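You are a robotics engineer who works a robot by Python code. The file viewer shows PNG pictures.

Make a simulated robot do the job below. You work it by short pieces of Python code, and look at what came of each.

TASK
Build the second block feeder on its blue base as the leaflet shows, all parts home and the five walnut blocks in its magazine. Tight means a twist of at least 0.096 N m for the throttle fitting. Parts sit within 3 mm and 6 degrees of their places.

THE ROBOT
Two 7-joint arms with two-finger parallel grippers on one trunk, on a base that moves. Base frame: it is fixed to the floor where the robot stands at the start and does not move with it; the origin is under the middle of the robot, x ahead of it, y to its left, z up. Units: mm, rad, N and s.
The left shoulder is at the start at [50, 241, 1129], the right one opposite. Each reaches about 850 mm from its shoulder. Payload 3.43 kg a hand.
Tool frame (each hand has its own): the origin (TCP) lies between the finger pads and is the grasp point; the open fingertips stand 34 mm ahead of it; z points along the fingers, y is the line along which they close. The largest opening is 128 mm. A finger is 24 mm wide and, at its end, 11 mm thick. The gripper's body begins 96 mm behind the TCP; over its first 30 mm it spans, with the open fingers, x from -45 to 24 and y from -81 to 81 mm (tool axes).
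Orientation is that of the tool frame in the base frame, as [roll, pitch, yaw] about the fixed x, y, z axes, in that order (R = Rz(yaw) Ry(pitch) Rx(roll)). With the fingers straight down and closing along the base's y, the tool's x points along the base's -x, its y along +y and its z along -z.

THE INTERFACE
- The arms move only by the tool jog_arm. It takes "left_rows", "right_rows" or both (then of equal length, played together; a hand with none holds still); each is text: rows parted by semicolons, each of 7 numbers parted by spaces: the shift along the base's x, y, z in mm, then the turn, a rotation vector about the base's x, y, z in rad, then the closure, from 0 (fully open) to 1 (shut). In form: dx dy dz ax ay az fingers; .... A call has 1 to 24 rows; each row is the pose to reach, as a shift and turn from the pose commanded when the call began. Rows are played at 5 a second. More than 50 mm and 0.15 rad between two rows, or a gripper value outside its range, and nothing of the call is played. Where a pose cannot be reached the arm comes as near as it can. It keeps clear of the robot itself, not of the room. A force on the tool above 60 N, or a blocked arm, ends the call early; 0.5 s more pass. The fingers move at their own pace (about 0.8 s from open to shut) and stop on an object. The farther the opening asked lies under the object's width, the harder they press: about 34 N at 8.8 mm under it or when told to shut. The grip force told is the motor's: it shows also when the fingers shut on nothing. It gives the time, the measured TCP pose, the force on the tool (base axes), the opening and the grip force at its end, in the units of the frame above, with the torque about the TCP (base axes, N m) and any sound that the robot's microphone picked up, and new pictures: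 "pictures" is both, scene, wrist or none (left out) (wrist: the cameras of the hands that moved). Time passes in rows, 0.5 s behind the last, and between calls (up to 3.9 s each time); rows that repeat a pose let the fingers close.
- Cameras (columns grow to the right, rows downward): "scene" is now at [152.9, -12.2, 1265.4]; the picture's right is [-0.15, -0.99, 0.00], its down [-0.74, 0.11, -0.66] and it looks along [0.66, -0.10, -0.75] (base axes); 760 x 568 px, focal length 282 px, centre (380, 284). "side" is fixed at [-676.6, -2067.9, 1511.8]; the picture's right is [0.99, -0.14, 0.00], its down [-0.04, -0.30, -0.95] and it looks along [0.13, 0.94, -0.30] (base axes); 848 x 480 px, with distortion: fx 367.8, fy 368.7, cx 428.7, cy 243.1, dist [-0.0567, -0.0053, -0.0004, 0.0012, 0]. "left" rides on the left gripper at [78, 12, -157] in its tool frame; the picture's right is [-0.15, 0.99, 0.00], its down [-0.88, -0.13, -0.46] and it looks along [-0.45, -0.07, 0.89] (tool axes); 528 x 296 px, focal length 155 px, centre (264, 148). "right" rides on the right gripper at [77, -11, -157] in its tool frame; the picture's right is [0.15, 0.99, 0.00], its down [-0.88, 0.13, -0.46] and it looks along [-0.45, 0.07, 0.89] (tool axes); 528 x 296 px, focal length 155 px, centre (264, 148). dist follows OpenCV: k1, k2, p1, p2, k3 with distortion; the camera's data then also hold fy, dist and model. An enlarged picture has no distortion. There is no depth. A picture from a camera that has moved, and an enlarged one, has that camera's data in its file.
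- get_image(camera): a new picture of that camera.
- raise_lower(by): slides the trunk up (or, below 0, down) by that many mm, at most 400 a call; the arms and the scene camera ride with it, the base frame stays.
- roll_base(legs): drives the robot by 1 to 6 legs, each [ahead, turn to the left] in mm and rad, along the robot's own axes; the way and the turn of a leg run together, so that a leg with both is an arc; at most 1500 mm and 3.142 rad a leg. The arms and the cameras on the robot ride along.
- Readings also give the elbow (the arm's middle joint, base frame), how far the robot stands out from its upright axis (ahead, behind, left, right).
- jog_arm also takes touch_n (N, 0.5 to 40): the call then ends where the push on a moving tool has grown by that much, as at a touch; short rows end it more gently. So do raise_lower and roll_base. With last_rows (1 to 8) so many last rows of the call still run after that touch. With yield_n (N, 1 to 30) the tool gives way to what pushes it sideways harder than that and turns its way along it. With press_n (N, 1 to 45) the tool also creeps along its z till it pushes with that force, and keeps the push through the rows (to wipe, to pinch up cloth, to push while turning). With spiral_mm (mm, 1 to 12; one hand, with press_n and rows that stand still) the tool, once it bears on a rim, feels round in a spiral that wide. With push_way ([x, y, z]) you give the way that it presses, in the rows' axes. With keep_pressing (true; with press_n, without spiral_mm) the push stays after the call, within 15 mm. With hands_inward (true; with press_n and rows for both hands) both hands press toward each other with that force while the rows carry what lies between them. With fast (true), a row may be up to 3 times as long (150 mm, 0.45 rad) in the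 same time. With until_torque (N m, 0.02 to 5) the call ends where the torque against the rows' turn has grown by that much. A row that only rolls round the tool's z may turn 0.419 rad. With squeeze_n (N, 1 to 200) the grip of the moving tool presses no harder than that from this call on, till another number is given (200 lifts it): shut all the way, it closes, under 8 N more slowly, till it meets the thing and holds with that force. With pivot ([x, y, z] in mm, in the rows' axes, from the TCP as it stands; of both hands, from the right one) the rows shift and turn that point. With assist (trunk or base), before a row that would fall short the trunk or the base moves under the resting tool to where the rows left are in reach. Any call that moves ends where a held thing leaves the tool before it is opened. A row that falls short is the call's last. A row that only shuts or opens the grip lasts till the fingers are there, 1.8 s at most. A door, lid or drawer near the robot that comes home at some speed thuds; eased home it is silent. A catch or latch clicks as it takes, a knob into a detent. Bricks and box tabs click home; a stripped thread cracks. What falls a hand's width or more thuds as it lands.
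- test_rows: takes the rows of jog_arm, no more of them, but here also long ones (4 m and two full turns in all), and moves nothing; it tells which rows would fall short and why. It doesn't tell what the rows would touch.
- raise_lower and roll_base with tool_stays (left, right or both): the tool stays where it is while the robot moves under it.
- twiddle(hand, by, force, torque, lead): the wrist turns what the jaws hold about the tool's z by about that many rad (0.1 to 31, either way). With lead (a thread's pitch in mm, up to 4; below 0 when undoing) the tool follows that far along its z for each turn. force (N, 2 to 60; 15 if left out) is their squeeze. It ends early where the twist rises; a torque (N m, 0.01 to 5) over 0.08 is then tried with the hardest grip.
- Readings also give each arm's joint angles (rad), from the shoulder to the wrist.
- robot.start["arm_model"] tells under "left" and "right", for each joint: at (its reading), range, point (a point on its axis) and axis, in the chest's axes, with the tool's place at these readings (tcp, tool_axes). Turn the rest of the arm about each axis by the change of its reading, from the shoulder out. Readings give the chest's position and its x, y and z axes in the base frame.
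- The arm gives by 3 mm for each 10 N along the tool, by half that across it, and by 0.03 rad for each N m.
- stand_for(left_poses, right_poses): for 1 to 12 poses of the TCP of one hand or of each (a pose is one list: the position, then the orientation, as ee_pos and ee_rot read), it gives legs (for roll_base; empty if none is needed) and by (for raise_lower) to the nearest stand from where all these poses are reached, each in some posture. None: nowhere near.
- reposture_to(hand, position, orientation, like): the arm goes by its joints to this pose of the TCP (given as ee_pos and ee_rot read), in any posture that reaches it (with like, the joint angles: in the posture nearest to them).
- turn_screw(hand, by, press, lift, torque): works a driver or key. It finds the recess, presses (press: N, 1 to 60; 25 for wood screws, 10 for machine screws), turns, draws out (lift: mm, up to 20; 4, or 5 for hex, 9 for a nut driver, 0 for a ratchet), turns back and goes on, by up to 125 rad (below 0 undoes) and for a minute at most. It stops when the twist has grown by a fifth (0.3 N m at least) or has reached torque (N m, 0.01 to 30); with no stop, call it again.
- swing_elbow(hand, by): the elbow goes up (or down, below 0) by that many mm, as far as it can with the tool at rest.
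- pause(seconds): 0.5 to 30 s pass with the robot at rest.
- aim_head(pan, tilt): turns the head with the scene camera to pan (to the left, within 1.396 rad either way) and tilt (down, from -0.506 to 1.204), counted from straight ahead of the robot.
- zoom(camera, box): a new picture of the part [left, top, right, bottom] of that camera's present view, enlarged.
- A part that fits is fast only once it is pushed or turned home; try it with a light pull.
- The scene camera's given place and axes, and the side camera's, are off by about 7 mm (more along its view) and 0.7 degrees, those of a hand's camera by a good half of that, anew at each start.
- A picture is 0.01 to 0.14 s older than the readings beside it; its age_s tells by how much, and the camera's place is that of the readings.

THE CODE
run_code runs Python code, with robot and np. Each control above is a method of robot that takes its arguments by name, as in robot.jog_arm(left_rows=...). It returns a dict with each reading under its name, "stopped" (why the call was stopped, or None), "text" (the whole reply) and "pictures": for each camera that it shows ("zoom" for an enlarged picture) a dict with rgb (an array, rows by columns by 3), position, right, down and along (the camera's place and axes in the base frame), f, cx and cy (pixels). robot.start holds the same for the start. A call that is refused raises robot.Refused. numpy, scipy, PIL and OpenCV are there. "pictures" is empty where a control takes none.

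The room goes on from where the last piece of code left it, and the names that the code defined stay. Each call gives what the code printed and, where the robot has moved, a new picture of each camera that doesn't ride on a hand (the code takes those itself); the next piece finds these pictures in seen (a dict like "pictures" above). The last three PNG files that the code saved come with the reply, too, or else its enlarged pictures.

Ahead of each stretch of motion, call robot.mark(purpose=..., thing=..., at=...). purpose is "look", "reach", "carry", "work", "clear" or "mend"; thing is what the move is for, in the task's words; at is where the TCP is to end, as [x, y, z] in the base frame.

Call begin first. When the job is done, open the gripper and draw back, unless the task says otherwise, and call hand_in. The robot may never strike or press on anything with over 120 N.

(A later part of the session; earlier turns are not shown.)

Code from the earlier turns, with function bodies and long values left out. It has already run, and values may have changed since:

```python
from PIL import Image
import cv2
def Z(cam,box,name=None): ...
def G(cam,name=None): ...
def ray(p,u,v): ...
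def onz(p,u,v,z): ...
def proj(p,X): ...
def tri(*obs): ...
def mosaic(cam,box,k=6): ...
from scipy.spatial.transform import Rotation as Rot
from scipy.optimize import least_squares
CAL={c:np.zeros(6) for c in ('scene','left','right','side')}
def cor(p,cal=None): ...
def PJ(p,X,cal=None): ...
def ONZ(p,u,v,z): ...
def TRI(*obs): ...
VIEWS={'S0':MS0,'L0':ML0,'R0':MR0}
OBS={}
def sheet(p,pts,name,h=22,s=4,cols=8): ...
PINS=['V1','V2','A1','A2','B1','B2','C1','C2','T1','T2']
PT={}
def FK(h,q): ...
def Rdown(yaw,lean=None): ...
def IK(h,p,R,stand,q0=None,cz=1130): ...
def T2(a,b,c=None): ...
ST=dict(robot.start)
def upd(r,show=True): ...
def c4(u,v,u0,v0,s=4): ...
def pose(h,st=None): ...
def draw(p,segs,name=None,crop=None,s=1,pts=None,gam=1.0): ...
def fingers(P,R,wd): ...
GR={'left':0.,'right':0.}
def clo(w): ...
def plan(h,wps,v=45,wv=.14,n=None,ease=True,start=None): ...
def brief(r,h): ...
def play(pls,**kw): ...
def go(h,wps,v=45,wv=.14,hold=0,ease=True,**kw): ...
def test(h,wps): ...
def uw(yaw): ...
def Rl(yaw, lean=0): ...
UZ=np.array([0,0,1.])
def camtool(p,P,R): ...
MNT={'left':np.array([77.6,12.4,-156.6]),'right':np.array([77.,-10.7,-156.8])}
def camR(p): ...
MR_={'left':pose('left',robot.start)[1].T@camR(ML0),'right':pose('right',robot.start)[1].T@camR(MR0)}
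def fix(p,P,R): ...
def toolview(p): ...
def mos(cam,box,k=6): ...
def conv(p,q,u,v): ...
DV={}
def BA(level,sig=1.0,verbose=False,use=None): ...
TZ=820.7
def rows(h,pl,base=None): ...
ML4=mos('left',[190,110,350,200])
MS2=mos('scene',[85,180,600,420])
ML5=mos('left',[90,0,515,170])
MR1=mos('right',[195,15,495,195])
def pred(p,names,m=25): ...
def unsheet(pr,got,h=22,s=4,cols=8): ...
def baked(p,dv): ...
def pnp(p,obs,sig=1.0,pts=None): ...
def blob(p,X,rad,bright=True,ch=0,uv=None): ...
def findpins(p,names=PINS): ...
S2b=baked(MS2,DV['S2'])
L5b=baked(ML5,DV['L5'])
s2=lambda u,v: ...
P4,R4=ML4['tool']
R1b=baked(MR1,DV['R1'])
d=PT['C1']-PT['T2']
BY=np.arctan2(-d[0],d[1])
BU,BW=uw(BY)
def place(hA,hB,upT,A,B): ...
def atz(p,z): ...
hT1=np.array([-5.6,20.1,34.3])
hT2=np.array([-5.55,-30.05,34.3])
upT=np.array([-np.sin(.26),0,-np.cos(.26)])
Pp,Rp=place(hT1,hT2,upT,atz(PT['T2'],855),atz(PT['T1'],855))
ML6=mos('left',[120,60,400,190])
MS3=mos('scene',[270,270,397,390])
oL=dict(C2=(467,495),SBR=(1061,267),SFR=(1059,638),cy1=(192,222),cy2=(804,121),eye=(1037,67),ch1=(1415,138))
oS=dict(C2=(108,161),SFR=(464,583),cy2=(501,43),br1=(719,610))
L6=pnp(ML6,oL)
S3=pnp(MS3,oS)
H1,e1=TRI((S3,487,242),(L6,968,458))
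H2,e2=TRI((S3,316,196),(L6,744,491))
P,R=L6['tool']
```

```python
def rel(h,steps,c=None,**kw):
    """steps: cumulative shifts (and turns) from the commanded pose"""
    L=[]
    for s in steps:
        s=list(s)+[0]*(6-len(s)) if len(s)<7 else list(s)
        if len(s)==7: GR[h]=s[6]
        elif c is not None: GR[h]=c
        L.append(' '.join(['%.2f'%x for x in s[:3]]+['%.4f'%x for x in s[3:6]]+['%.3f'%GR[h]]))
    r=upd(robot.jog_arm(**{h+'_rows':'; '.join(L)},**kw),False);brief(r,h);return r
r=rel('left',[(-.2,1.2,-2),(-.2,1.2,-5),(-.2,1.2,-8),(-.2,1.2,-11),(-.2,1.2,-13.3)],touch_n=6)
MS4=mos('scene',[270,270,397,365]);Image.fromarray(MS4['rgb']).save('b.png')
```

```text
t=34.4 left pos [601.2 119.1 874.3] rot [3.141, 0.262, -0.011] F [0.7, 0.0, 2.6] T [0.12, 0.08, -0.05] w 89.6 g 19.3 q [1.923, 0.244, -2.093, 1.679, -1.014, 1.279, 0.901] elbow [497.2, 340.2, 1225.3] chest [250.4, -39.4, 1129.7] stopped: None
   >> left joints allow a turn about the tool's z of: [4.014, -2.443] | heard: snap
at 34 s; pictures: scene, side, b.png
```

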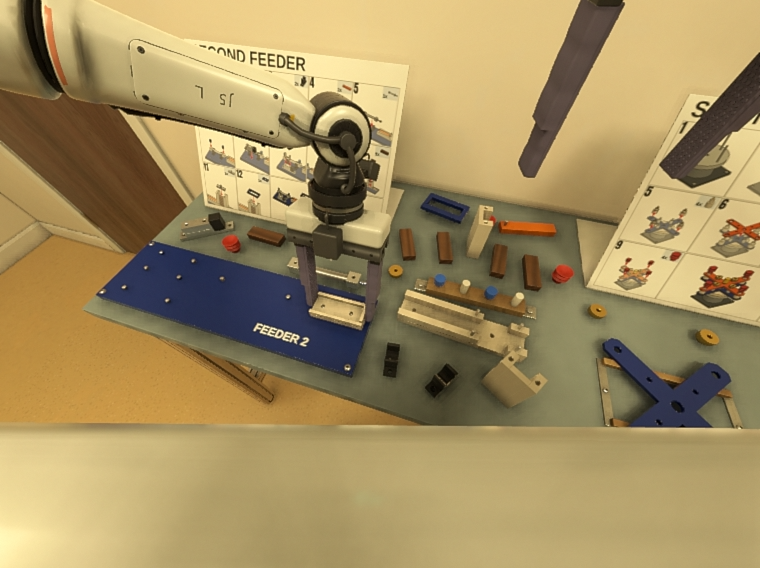

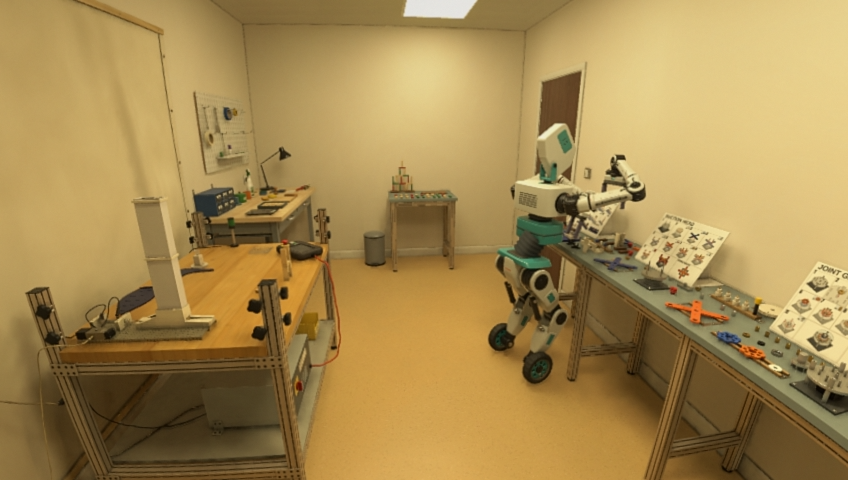

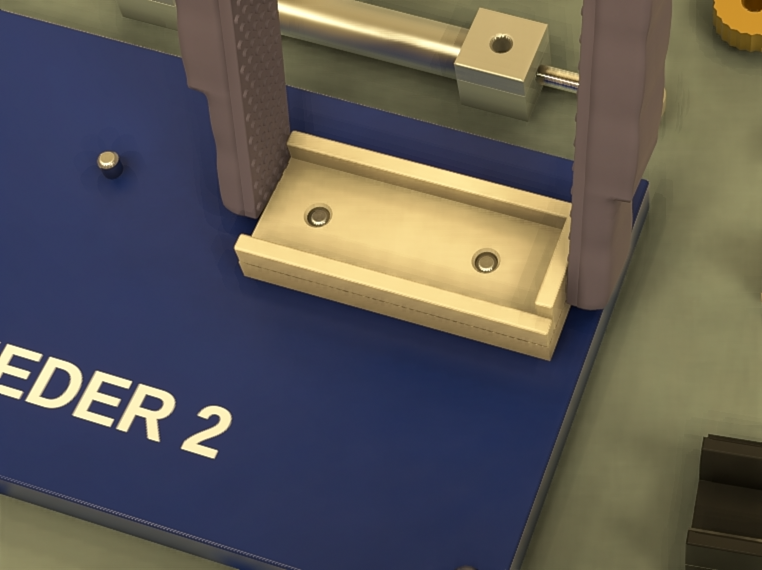

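```python
def SR(s,r_): return TRI((S2b,s[0]+1650,s[1]),(R1b,r_[0],r_[1]+200))
d=PT['ch1']-PT['ch2'];cy_=np.arctan2(-d[0],d[1]);u,w=uw(cy_);print(cy_,np.linalg.norm(d))
CHM={}
for n,(s,q) in dict(flo=((282,658),(751,420)),fli=((270,695),(762,400)),nli=((243,766),(801,350)),nlo=((228,799),(815,329)),fro=((744,804),(512,276)),f2o=((1019,892),(374,197)),n2o=((1002,1059),(429,83)),
    pf=((712,783),(546,288)),pn=((684,908),(597,204)),pf2=((975,866),(411,207)),pn2=((961,999),(457,116))).items():
    X,e=SR(s,q);CHM[n]=X;print(n,X,e,'along',(X-PT['ch2'])@u,'across',(X-PT['ch2'])@w)
cm=(PT['ch1']+PT['ch2'])/2
TZ=821.5
Rc=Rl(cy_+np.pi/2);Pc=atz(cm,TZ+34+4);print(Pc)
P,R=pose('left')
robot.mark(purpose='clear',thing='tray (step 2)',at=(P+50*UZ).tolist())
r=rel('left',[(0,0,0)],c=clo(104))
robot.mark(purpose='reach',thing='guide channel (step 2)',at=Pc.tolist())
r=go('left',[(P+[3,0,42],R,clo(104)),([612,40,945],Rl(2.3,.1),clo(85)),(Pc+52*UZ,Rc,clo(63))])
ML7=mos('left',[160,20,370,215]);P,R=pose('left')
draw(ML7,fingers(P,R,ST['left_width']),'a.png',pts=list(CHM.values())+[PT[k] for k in ('ch1','ch2','k1','k2','w1','w2')]);
```

```text
-0.08957727605240137 132.6354197231746
flo [657.12  22.39 846.76] [0.4, 0.4] along 155.3074004399955 across 23.626332249574524
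fli [646.92  23.45 842.41] [0.8, 0.8] along 155.4454907722733 across 13.371350674198938
nli [619.34  24.93 846.92] [0.7, 0.7] along 154.45055406121648 across -14.231867840935376
nlo [608.87  26.35 845.23] [0.5, 0.5] along 154.93288028402554 across -24.779506795736516
fro [ 645.31 -110.97  845.37] [1.1, 1.1] along 21.426304580526132 across 23.7957123953907
f2o [ 639.24 -181.61  846.03] [0.3, 0.3] along -49.47226540826274 across 24.06776259959221
n2o [ 590.37 -177.28  845.94] [0.0, 0.0] along -49.5346360342719 across -24.990783322575624
pf [641.94 -98.04 858.49] [0.1, 0.1] along 33.9966474001239 across 19.27826473403399
pn [602.93 -94.19 858.87] [0.2, 0.2] along 34.34034604967266 across -19.919108036874885
pf2 [ 635.74 -165.51  858.76] [0.0, 0.0] along -33.749519876795794 across 19.140787593315522
pn2 [ 596.94 -162.15  859.08] [0.0, 0.0] along -33.87975415926343 across -19.798384457951798
[625.63 -64.13 859.5 ]
t=35.6 left pos [601.1 119.1 874.3] rot [3.141, 0.262, -0.011] F [0.3, -0.3, -0.1] T [0.02, 0.01, -0.04] w 103.6 g 0.0 q [1.925, 0.244, -2.093, 1.679, -1.014, 1.279, 0.902] elbow [497.2, 340.2, 1225.3] chest [250.7, -39.2, 1129.6] stopped: None
   >> left joints allow a turn about the tool's z of: [4.014, -2.443]
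t=38.7 left pos [632.4 -21.2 922. ] rot [3.02, -0.149, -1.365] F [16.6, 36.1, -4.6] T [-6.41, 3.17, 2.09] w 66.5 g 0.0 q [1.805, 0.065, -1.754, 1.576, -1.185, 1.281, -0.211] elbow [523.4, 287.6, 1196.0] chest [250.1, -40.3, 1130.8] stopped: None
   >> left hand out of reach, approached as far as the arm can: row 13 (row 13: the arm would meet the other arm; short by 7.0 mm and 0.052 rad) | left joints allow a turn about the tool's z of: [2.793, -2.967]
   err [ 6.77 42.93 10.5 ] [-156.14  112.9   285.4 ] rows 15
at 39 s; pictures: scene, side, a.png
```

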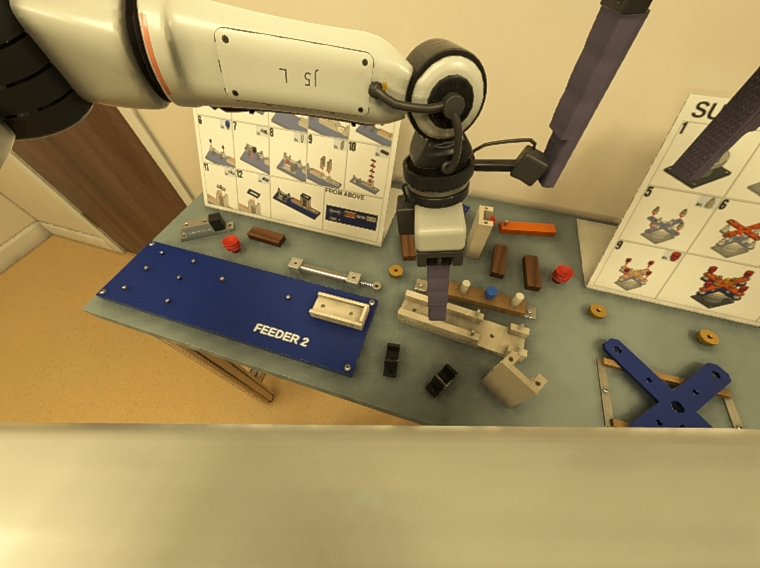

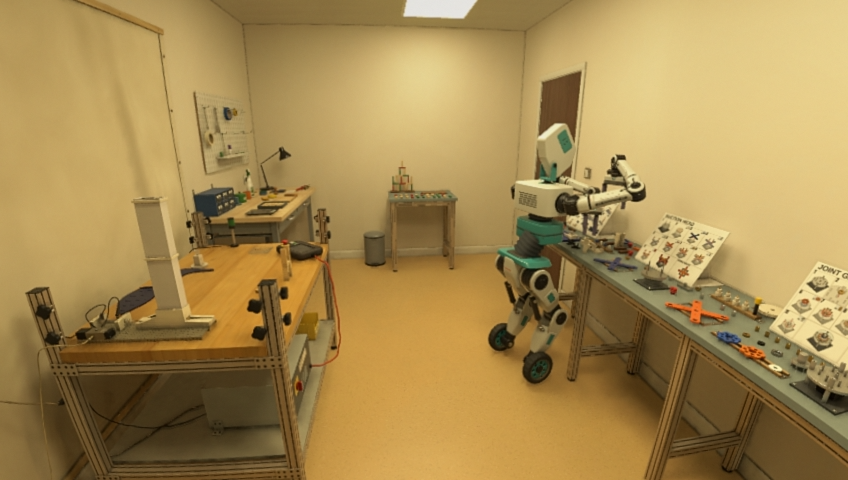

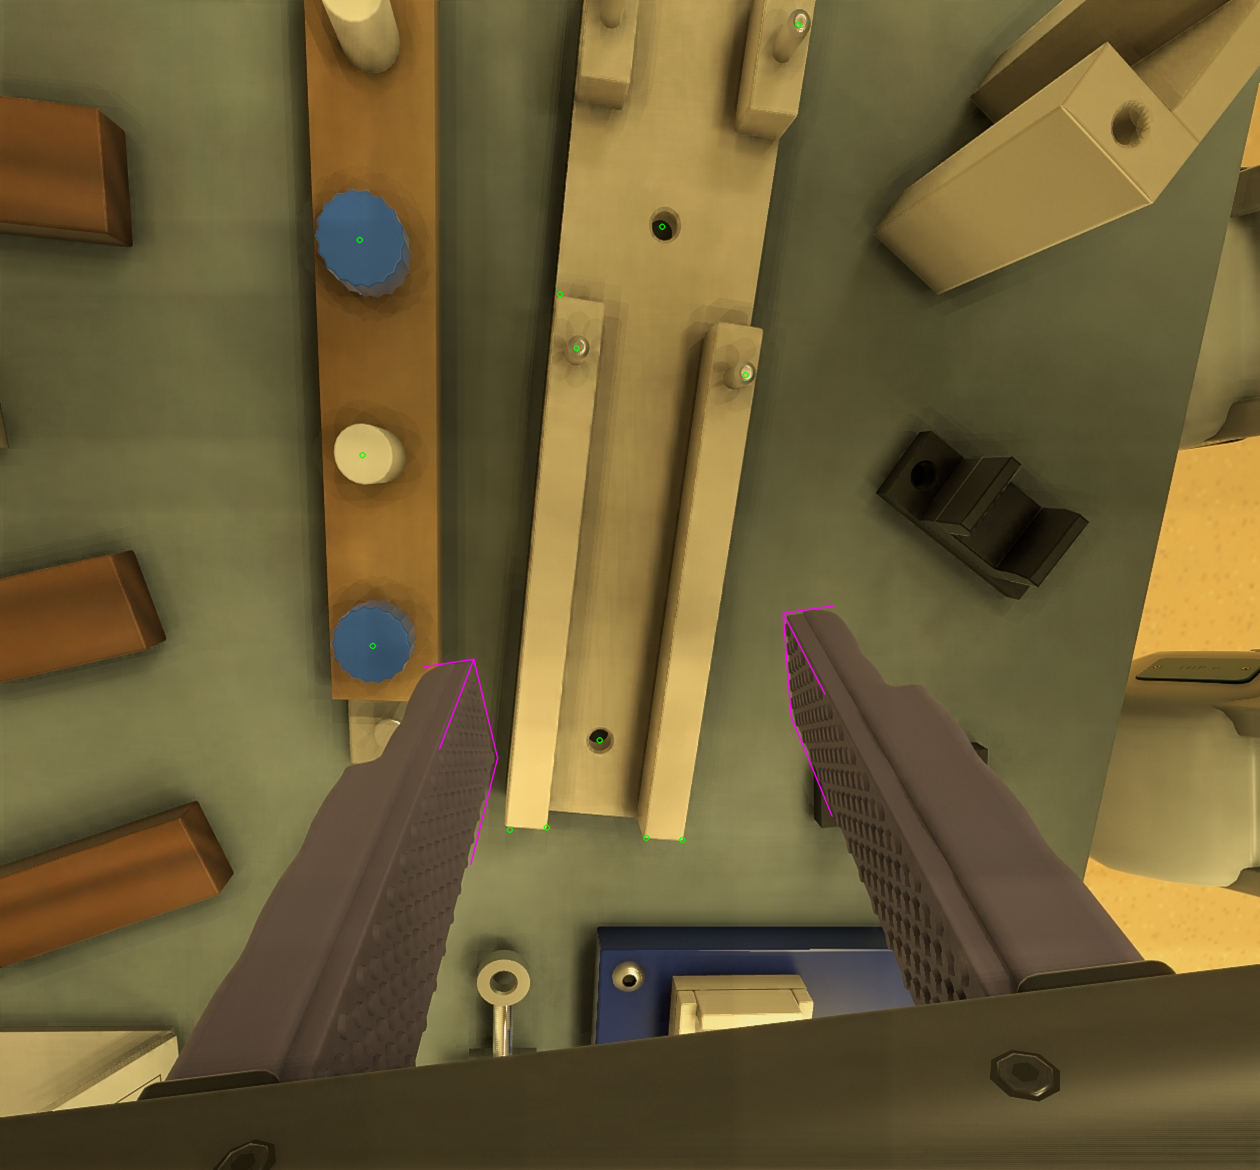

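```python
print(ST['right_ee_pos'],ST['right_ee_rot'],ST['right_contact_force'])
robot.mark(purpose='mend',thing='right hand out of the way',at=[640,-380,1140])
lr=['3 10 0 0 0 0 %.3f'%GR['left']]+['5 20 0 0 0 0 %.3f'%GR['left']]*6
rr_=['%.1f %.1f %.1f 0 0 0 0'%(-40*t,-240*t,14*t) for t in (.08,.24,.43,.62,.8,.94,1)]
print(robot.test_rows(left_rows='; '.join(lr),right_rows='; '.join(rr_))['text'])
r=upd(robot.jog_arm(left_rows='; '.join(lr),right_rows='; '.join(rr_)))
```

```text
[675.0, -154.0, 1128.2] [-3.118, -0.031, -2.814] [-15.9, -34.9, 3.6]
right hand would fall short: row 5, 6, 7 (row 5: joint 1, 6 at its end (1 is at the shoulder); short by 8.0 mm and 0.0 rad; another posture of the arm reaches the last pose; with assist the robot looks for a place from which the rows are in reach)
clock: 40.2
left_ee_pos: [625.8, -15.1, 923.4]
left_ee_rot: [3.137, 0.025, -1.47]
left_contact_force: [-0.1, 0.6, 0.2]
left_torque: [0.0, 0.04, 0.03]
left_width: 62.2
left_grip_force: 0.2
left_joint angles: [1.894, -0.038, -1.799, 1.595, -1.243, 1.36, -0.185]
left_elbow: [526.3, 250.7, 1224.3]
right_ee_pos: [650.9, -328.9, 1136.3]
right_ee_rot: [3.137, 0.0, -2.87]
right_contact_force: [0.2, -0.5, -0.1]
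right_torque: [-0.03, 0.04, -0.02]
right_width: 128.4
right_grip_force: 0.1
right_joint angles: [2.941, 1.26, -2.293, 1.913, -1.014, 2.018, -2.503]
right_elbow: [476.4, -529.1, 1233.1]
right hand out of reach, approached as far as the arm can: row 5 (row 5: joint 1, 6 at its end (1 is at the shoulder); short by 8.0 mm and 0.0 rad)
left joints allow a turn about the tool's z of: [2.793, -3.316]
right joints allow a turn about the tool's z of: [5.411, -0.349]
trunk travel left (down, up): [-301.0, 100.0]
robot x, y, heading: [249.7, -38.6, 0.27]
stands out: [436.0, 280.0, 294.0, 600.0]
chest position: [250.6, -40.0, 1128.7]
chest axes: [[0.9629, 0.2698, -0.0003], [-0.2698, 0.9629, -0.0001], [0.0002, 0.0002, 1.0]]
head pan, tilt: [0.002, 0.977]
at 40 s; pictures: scene, side
```

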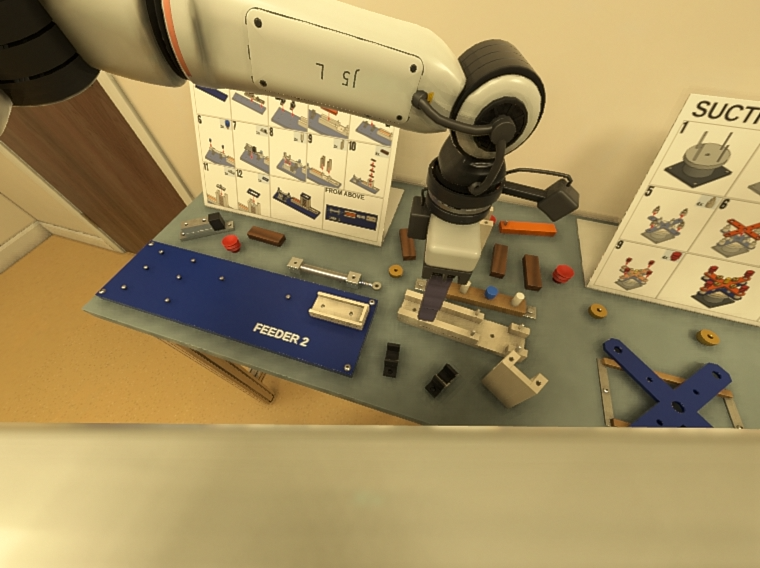

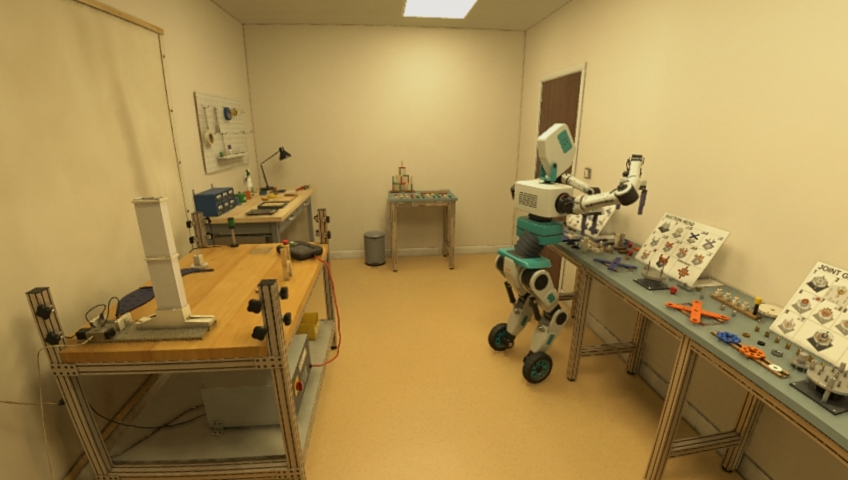

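```python
def check(pls):
    N=max(len(p) for p in pls.values());pls={h:p+[p[-1]]*(N-len(p)) for h,p in pls.items()}
    ix=np.linspace(0,N-1,min(N,24)).round().astype(int)
    t=robot.test_rows(**{h+'_rows':rows(h,[p[i] for i in ix]) for h,p in pls.items()})['text']
    if 'every row is in reach' not in t: raise Exception('path test: '+t)
def go(h,wps,v=45,wv=.14,hold=0,ease=True,**kw):
    pl=plan(h,wps,v,wv,ease=ease);check({h:pl});return play({h:pl+[pl[-1]]*hold},**kw)
def grip(h,w,sq=None):
    kw={} if sq is None else dict(squeeze_n=sq)
    return rel(h,[(0,0,0)],c=clo(w),**kw)
GR['left']=clo(63)
robot.mark(purpose='reach',thing='guide channel (step 2)',at=Pc.tolist())
r=go('left',[(Pc+[0,8,36],Rc),(Pc,Rc)],v=22)
ML8=mos('left',[190,60,340,215]);P,R=pose('left')
draw(ML8,fingers(P,R,ST['left_width']),'a.png',pts=list(CHM.values())+[PT[k] for k in ('ch1','ch2','k1','k2','w1','w2')]);
```

```text
t=41.8 left pos [624.2 -64.2 859.8] rot [3.14, 0.001, -1.658] F [0.6, 0.0, 0.0] T [0.0, 0.0, -0.01] w 62.2 g 0.1 q [1.761, -0.188, -1.859, 1.485, -1.346, 1.271, -0.321] elbow [538.3, 212.7, 1180.3] chest [250.3, -40.2, 1128.7] stopped: None
   >> left joints allow a turn about the tool's z of: [2.618, -2.618]
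   err [-1.43 -0.07  0.3 ] [1.14 1.5  2.37] rows 6
at 42 s; pictures: scene, side, a.png
```

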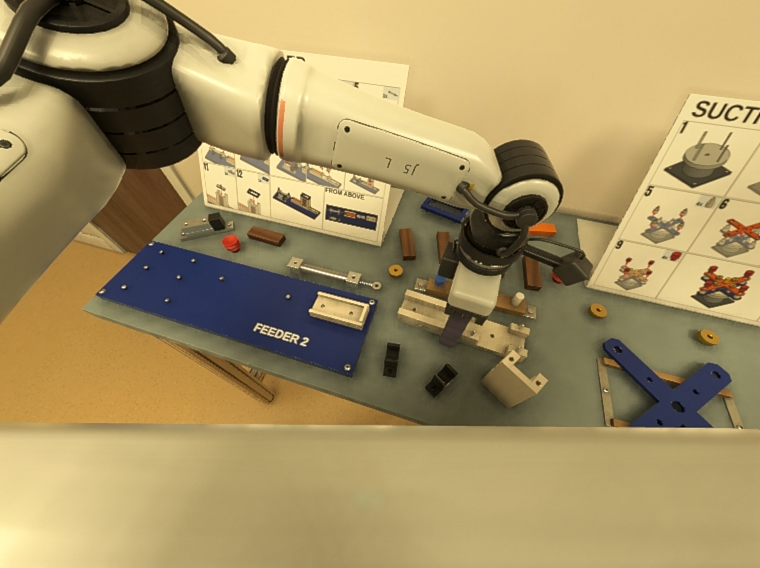

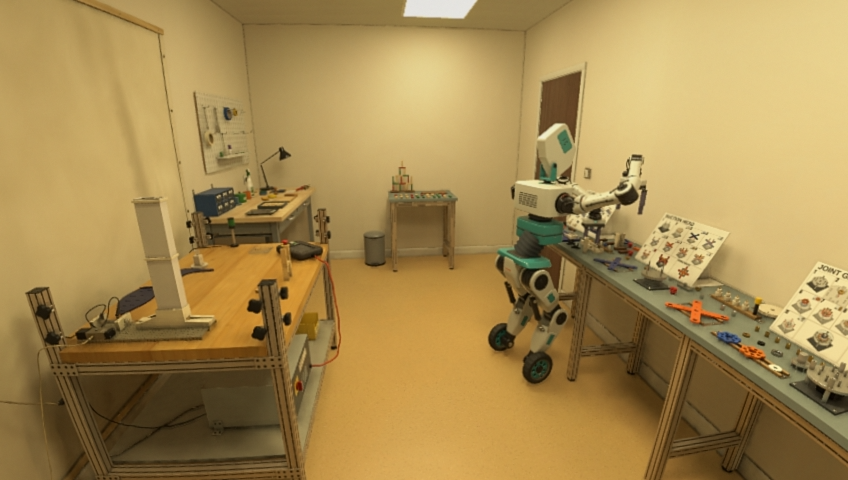

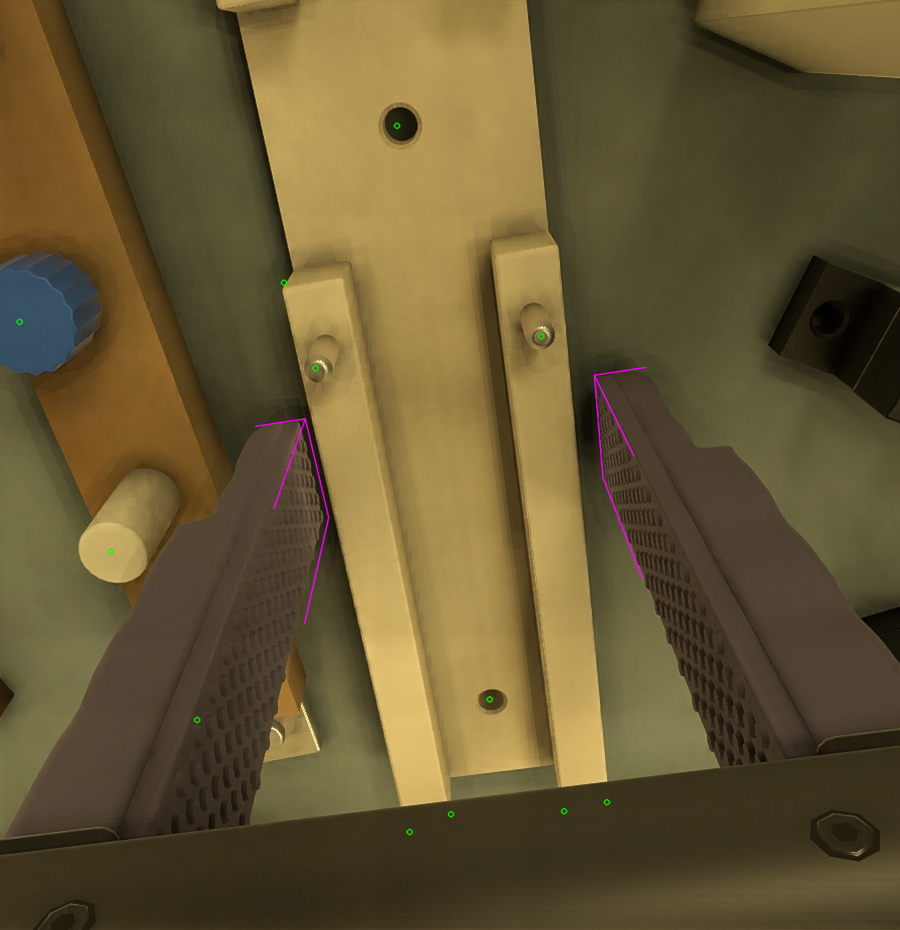

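```python
L8=pnp(ML8,dict(ch2=(400,124),ch1=(492,701),w1=(112,553)))
r=grip('left',36,200)
P,R=L8['tool'];hC1=R.T@(PT['ch1']-P);hC2=R.T@(PT['ch2']-P);print(hC1,hC2);upC=R.T@UZ
hC1[1]=hC2[1]=0
Pp,Rp=place(hC1,hC2,upC,atz(PT['C1'],862),atz(PT['C2'],862));print(Pp)
if 46<ST['left_width']<51:
    P,R=pose('left')
    robot.mark(purpose='carry',thing='guide channel (step 2)',at=(Pp-19*UZ).tolist())
    r=go('left',[(P+[0,3,45],R),(Pp+[5,-120,35],Rp),(Pp+[0,-6,18],Rp),(Pp,Rp)])
    ML9=mos('left',[150,0,380,215]);MS5=mos('scene',[160,250,380,380])
    Image.fromarray(ML9['rgb']).save('a.png');Image.fromarray(MS5['rgb']).save('b.png')
```

```text
pnp left dv [-0.61 -0.23  1.  ] [ 0.14 -0.16 -0.1 ] res {'ch2': [-0.1, 0.4], 'ch1': [0.1, -0.3], 'w1': [-0.1, -0.2]}
t=43.1 left pos [624.  -64.3 860.1] rot [3.14, 0.001, -1.658] F [-0.6, 0.1, 2.6] T [0.09, -0.08, 0.03] w 49.7 g 34.4 q [1.763, -0.188, -1.857, 1.487, -1.344, 1.272, -0.319] elbow [539.3, 210.0, 1179.6] chest [250.2, -40.2, 1128.8] stopped: None
   >> left joints allow a turn about the tool's z of: [2.618, -2.618]
[-66.4   -0.38  30.01] [66.24 -0.18 30.07]
[590.81 283.18 892.04]
t=46.0 left pos [591.6 283.2 891.2] rot [3.138, -0.001, -1.597] F [0.2, 0.3, -1.0] T [0.06, 0.03, 0.03] w 49.7 g 34.1 q [1.906, 0.862, -1.983, 1.986, -1.429, 1.347, -0.805] elbow [370.5, 478.0, 1191.8] chest [250.4, -40.1, 1128.2] stopped: None
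   >> left joints allow a turn about the tool's z of: [2.094, -3.84]
   err [ 0.79  0.02 -0.84] [-0.52  2.01 -9.25] rows 12
at 46 s; pictures: scene, side, a.png, b.png
```

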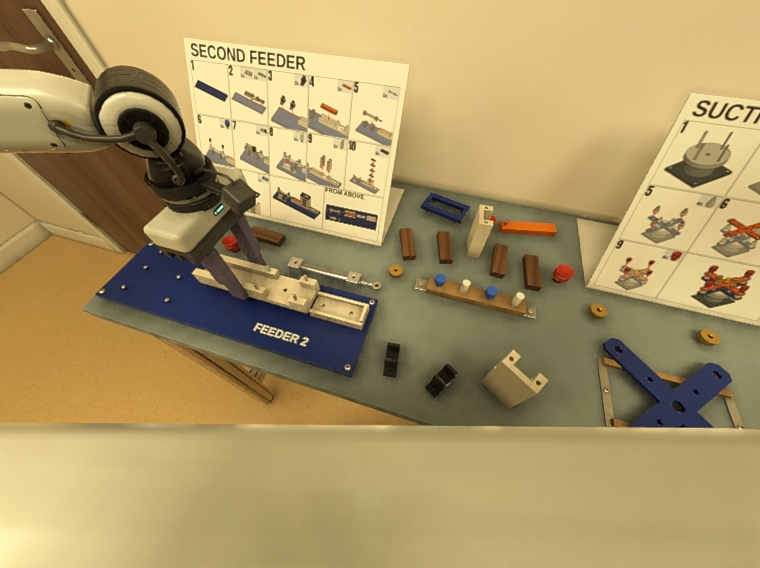

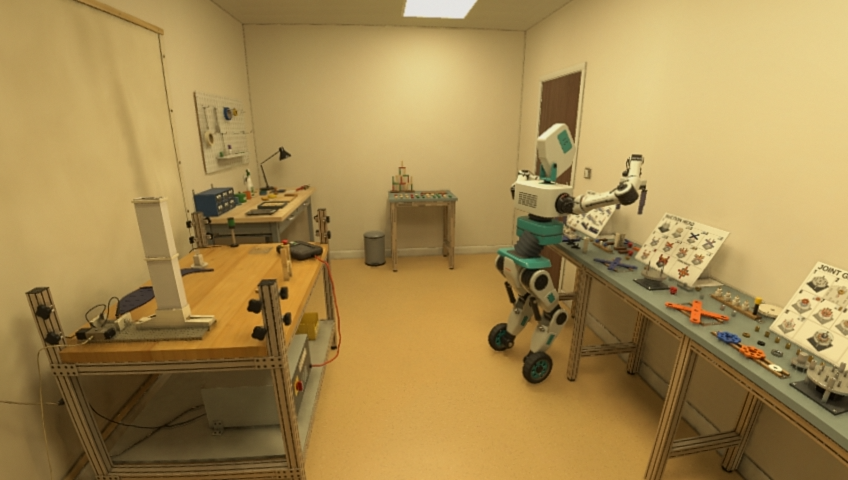

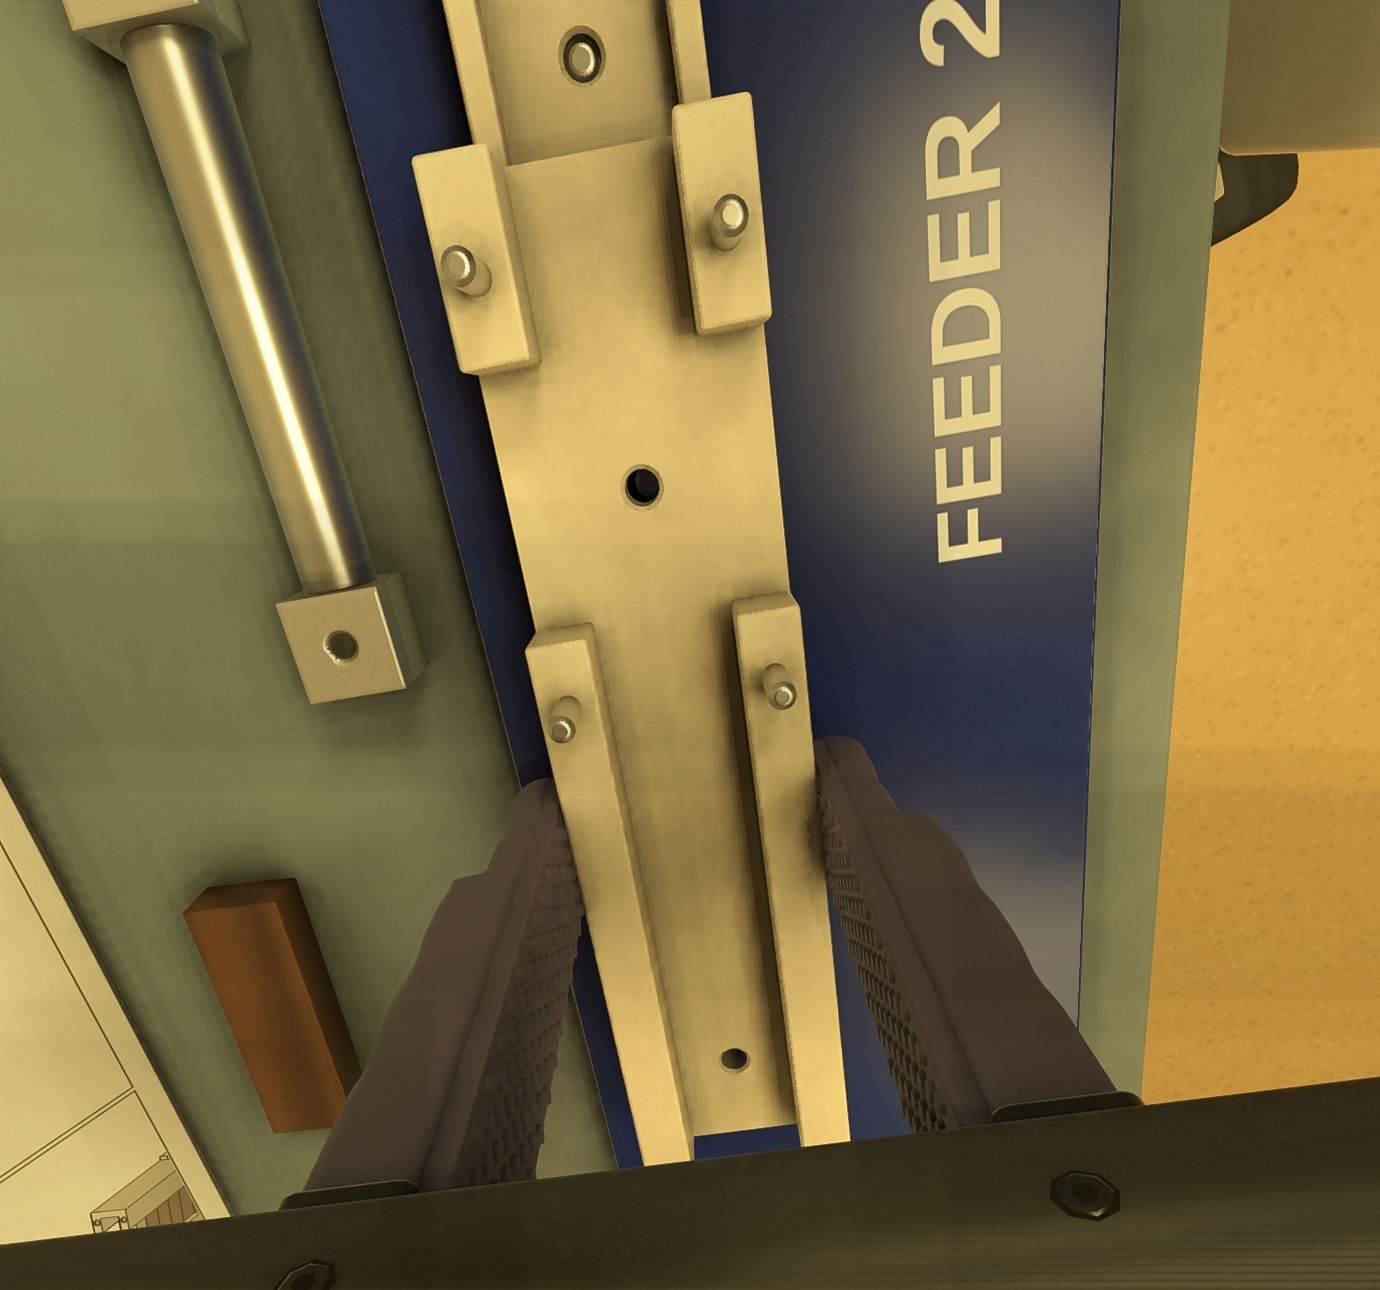

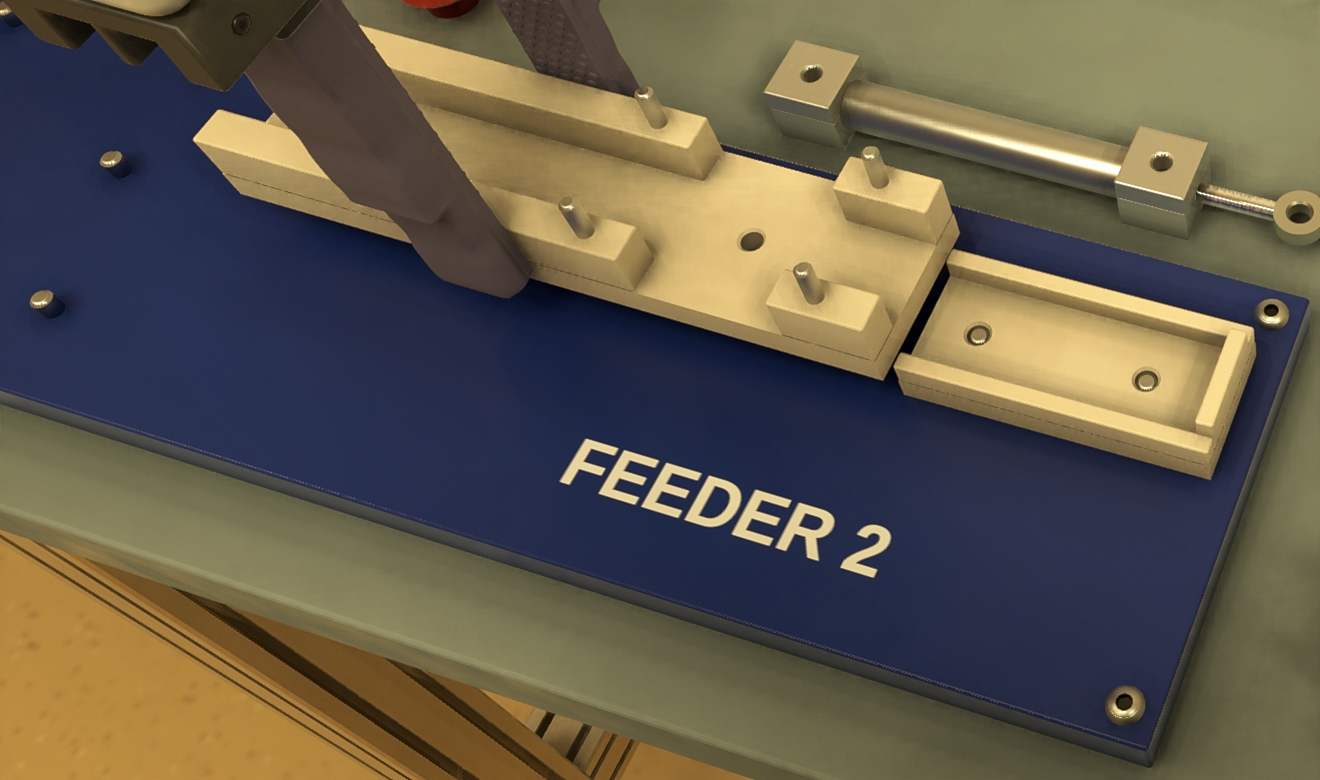

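```python
BZ=834.7
oS=dict(B1=(111,160),V2=(42,299),T1=(978,335),T2=(1146,380),SBR=(1271,311),SFR=(1124,702),cy1=(812,74),cy2=(1161,161),eye=(1298,212))
S5=pnp(MS5,oS)
PT['Fb']=ONZ(S5,560,484,BZ);PT['Ft']=ONZ(S5,586,439,BZ);PT['2b']=ONZ(S5,877,578,BZ);print(PT['Fb'],PT['Ft'])
L9=pnp(ML9,dict(T1=(581,59),cy1=(341,648),Ft=(938,562),Fb=(1002,552)))
H2,e=TRI((S5,751,240),(L9,644,487));print(H2-PT['C2'],e)
H1=ONZ(L9,734,1060,H2[2]);print(H1-PT['C1'])
for s,q in (((644,93),(562,731)),((568,203),(783,696)),((870,153),(458,266)),((802,269),(733,214))):
    X,e=TRI((S5,*s),(L9,*q));print(X,e,(X-PT['C2'])@BU,(X-PT['C2'])@BW)
P,R=L9['tool'];print(P,R.T@(H1-P),R.T@(H2-P),P+R@hC1-PT['C1'],P+R@hC2-PT['C2'])
```

```text
pnp scene dv [ 0.91  0.11 -0.69] [ 0.45 -0.    0.1 ] res {'B1': [-0.0, -0.5], 'V2': [-0.0, 0.0], 'T1': [0.8, 1.6], 'T2': [0.2, 2.5], 'SBR': [-0.1, -1.1], 'SFR': [0.2, -0.8], 'cy1': [-1.1, -1.0], 'cy2': [-0.6, 0.3], 'eye': [0.9, -0.2]}
[517.66 244.39 834.7 ] [531.63 244.54 834.7 ]
pnp left dv [-0.45 -0.71 -0.02] [ 0.25 -0.26 -0.35] res {'T1': [0.4, 0.1], 'cy1': [-0.2, 0.2], 'Ft': [-0.7, 1.0], 'Fb': [0.3, -1.8]}
[ 0.7  -0.17 18.66] [0.1, 0.1]
[ 1.99 -0.48 18.64]
[610.88 250.62 889.21] [0.2, 0.2] 34.08684965435116 20.653515810789948
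[572.25 251.25 889.77] [0.1, 0.1] 34.04983695887992 -17.983361839195037
[609.3  182.3  889.23] [0.1, 0.1] -34.250011180272296 20.25766491539441
[570.42 183.2  889.94] [0.2, 0.2] -34.01621554265877 -18.63402161161056
[592.4  282.48 890.79] [-66.72   0.08  30.61] [65.73  0.35 30.86] [ 2.06 -0.81 19.24] [ 1.04 -0.68 19.45]
at 46 s; pictures: none, as the robot has not moved
```

```python
c=(-1.5,.35);a=.009
r=rel('left',[(*c,-z,0,0,a) for z in (2,6,10,13,16,19)],touch_n=8)
MS6=mos('scene',[180,250,330,345]);Image.fromarray(MS6['rgb']).save('b.png')
```

```text
t=47.8 left pos [590.3 281.3 876.8] rot [3.139, -0.001, -1.586] F [-2.9, -1.6, 0.7] T [0.29, 0.22, 0.11] w 49.7 g 34.0 q [1.874, 0.864, -1.993, 1.993, -1.464, 1.321, -0.787] elbow [375.3, 475.9, 1184.8] chest [250.4, -40.3, 1129.3] stopped: stopped in row 6 (left hand): the force on the tool changed by as much as was asked; the commanded pose now lies on the row's line, as far along as the tool got
   >> left joints allow a turn about the tool's z of: [2.094, -3.84] | heard: snap | stopped in row 6 (left hand): the force on the tool changed by as much as was asked; the commanded pose now lies on the row's line, as far along as the tool got
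at 48 s; pictures: scene, side, b.png
```

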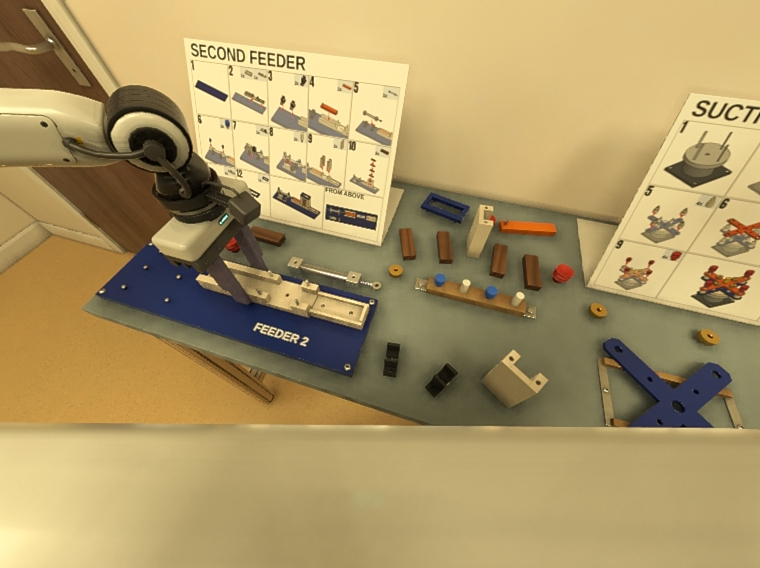

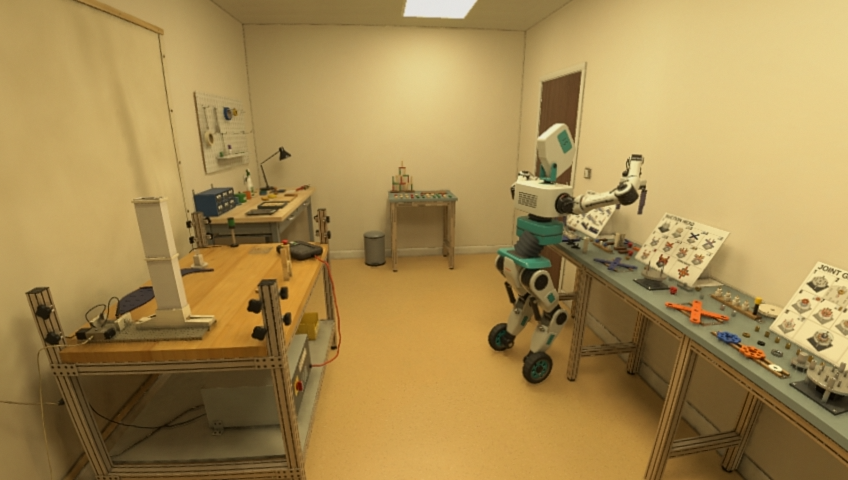

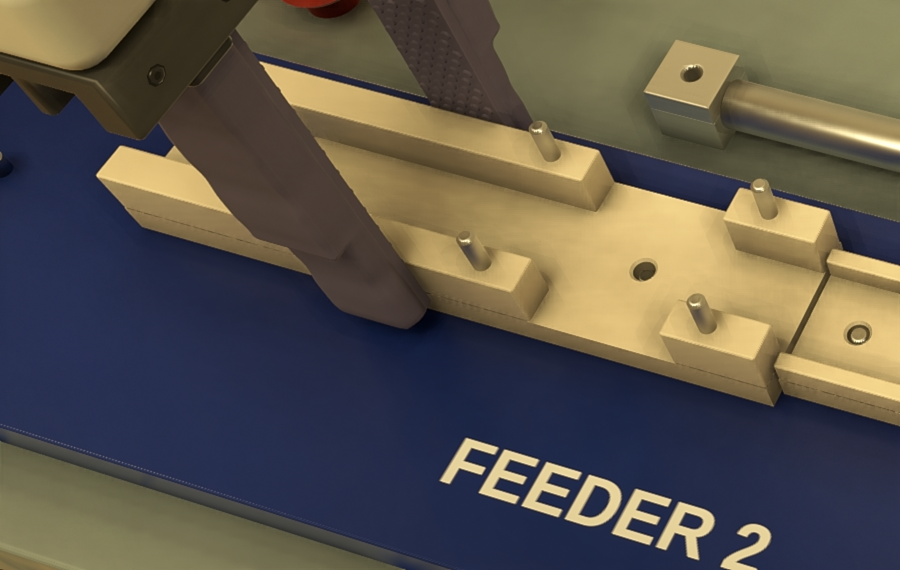

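```python
S6=pnp(MS6,dict(cy1=(692,74),T1=(858,334),Fb=(440,483),Ft=(466,438)))
def zon(p,u,v,xy):
    o,d=ray(cor(p),u+.5,v+.5);t=((np.array(xy[:2])-o[:2])@d[:2])/(d[:2]@d[:2]);X=o+t*d;return X
print(zon(S6,644,270,PT['C2']))
r=rel('left',[(0,0,-z) for z in (2,4,6,7.5)],touch_n=16)
MS7=mos('scene',[180,250,330,345]);Image.fromarray(MS7['rgb']).save('b.png')
```

```text
pnp scene dv [ 0.76  0.2  -0.58] [ 0.47  0.2  -0.02] res {'cy1': [-1.0, -1.6], 'T1': [0.8, 1.7], 'Fb': [0.1, -0.1], 'Ft': [0.1, -0.0]}
[589.73 216.82 844.91]
t=49.5 left pos [590.3 281.2 876.8] rot [3.139, -0.001, -1.586] F [-3.7, -0.8, -0.1] T [-0.14, -0.37, -0.05] w 49.7 g 34.1 q [1.871, 0.864, -1.99, 1.993, -1.466, 1.325, -0.785] elbow [375.3, 477.2, 1183.1] chest [250.5, -40.3, 1129.2] stopped: stopped in row 4 (left hand): the force on the tool changed by as much as was asked; the commanded pose now lies on the row's line, as far along as the tool got
   >> left joints allow a turn about the tool's z of: [2.094, -3.84] | stopped in row 4 (left hand): the force on the tool changed by as much as was asked; the commanded pose now lies on the row's line, as far along as the tool got
at 49 s; pictures: scene, side, b.png
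```

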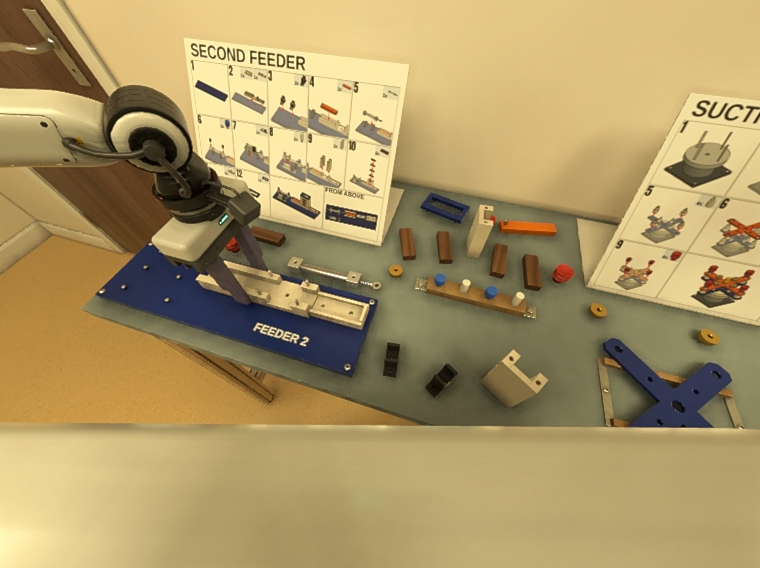

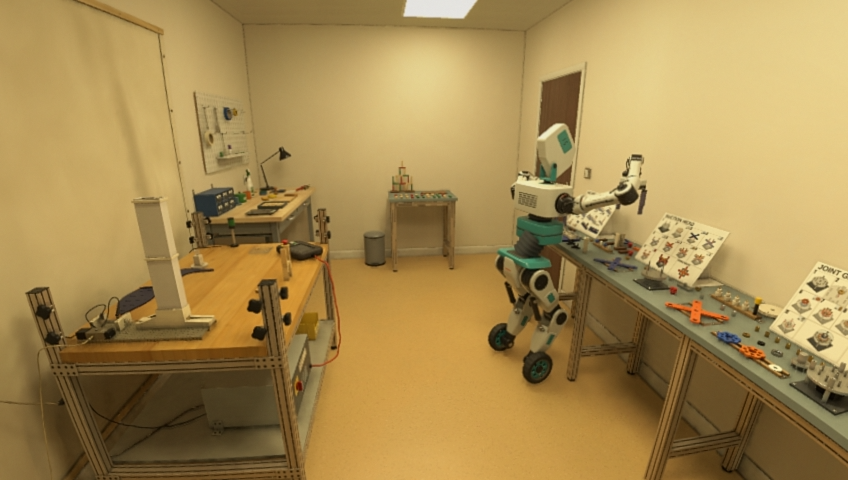

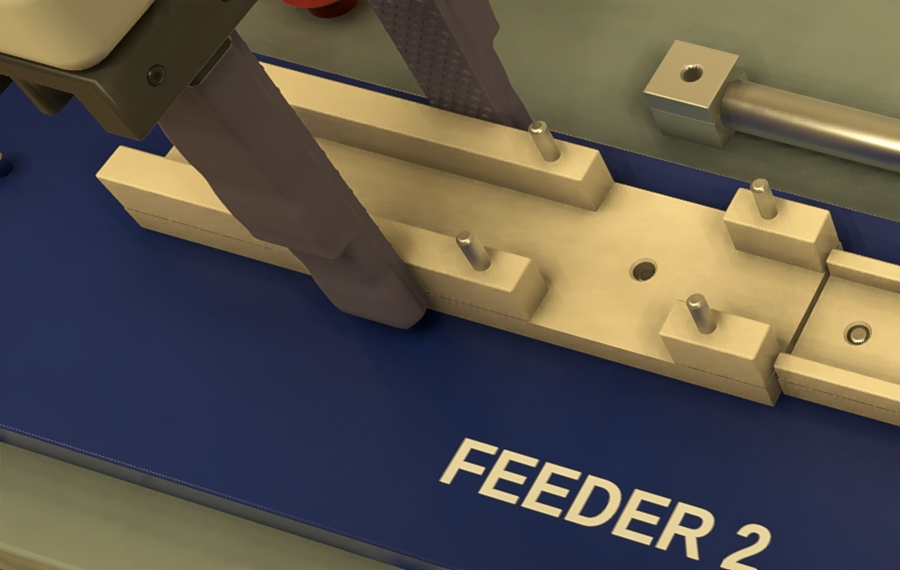

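```python
S7=pnp(MS7,dict(cy1=(692,74),T1=(858,333),Fb=(440,483),Ft=(466,438)))
Image.fromarray(cv2.resize(MS7['rgb'][230:430,630:900],None,fx=4,fy=4,interpolation=cv2.INTER_CUBIC)).save('a.png')
c=PT['C2']-49.5*BU-24.7*BW
for uv in ((775,405),(770,385),(759,347)): print(zon(S7,*uv,c))
c=PT['C2']+155*BU-24.7*BW
for uv in ((142,228),(125,209),(97,176)): print(zon(S7,*uv,c))
c=PT['T1']+15.2*BU-20*BW
for uv in ((782,394),(779,380),(776,367)): print('tray',zon(S7,*uv,c))
print(ONZ(S7,775,405,BZ)-PT['C2'],ONZ(S7,142,228,BZ)-PT['C2'])
```

```text
pnp scene dv [ 0.73  0.23 -0.61] [0.46 0.16 0.17] res {'cy1': [-1.0, -1.9], 'T1': [0.9, 2.5], 'Fb': [0.1, -0.1], 'Ft': [0.1, -0.1]}
[564.64 167.27 834.33]
[565.28 166.6  845.19]
[566.19 165.64 865.07]
[566.7  372.74 834.95]
[566.82 372.69 844.85]
[567.28 372.47 861.01]
tray [568.22 166.68 834.64]
tray [568.73 166.14 842.17]
tray [569.15 165.69 849.04]
[-25.17 -49.78  -6.69] [-22.84 156.08  -6.69]
at 49 s; pictures: a.png
```

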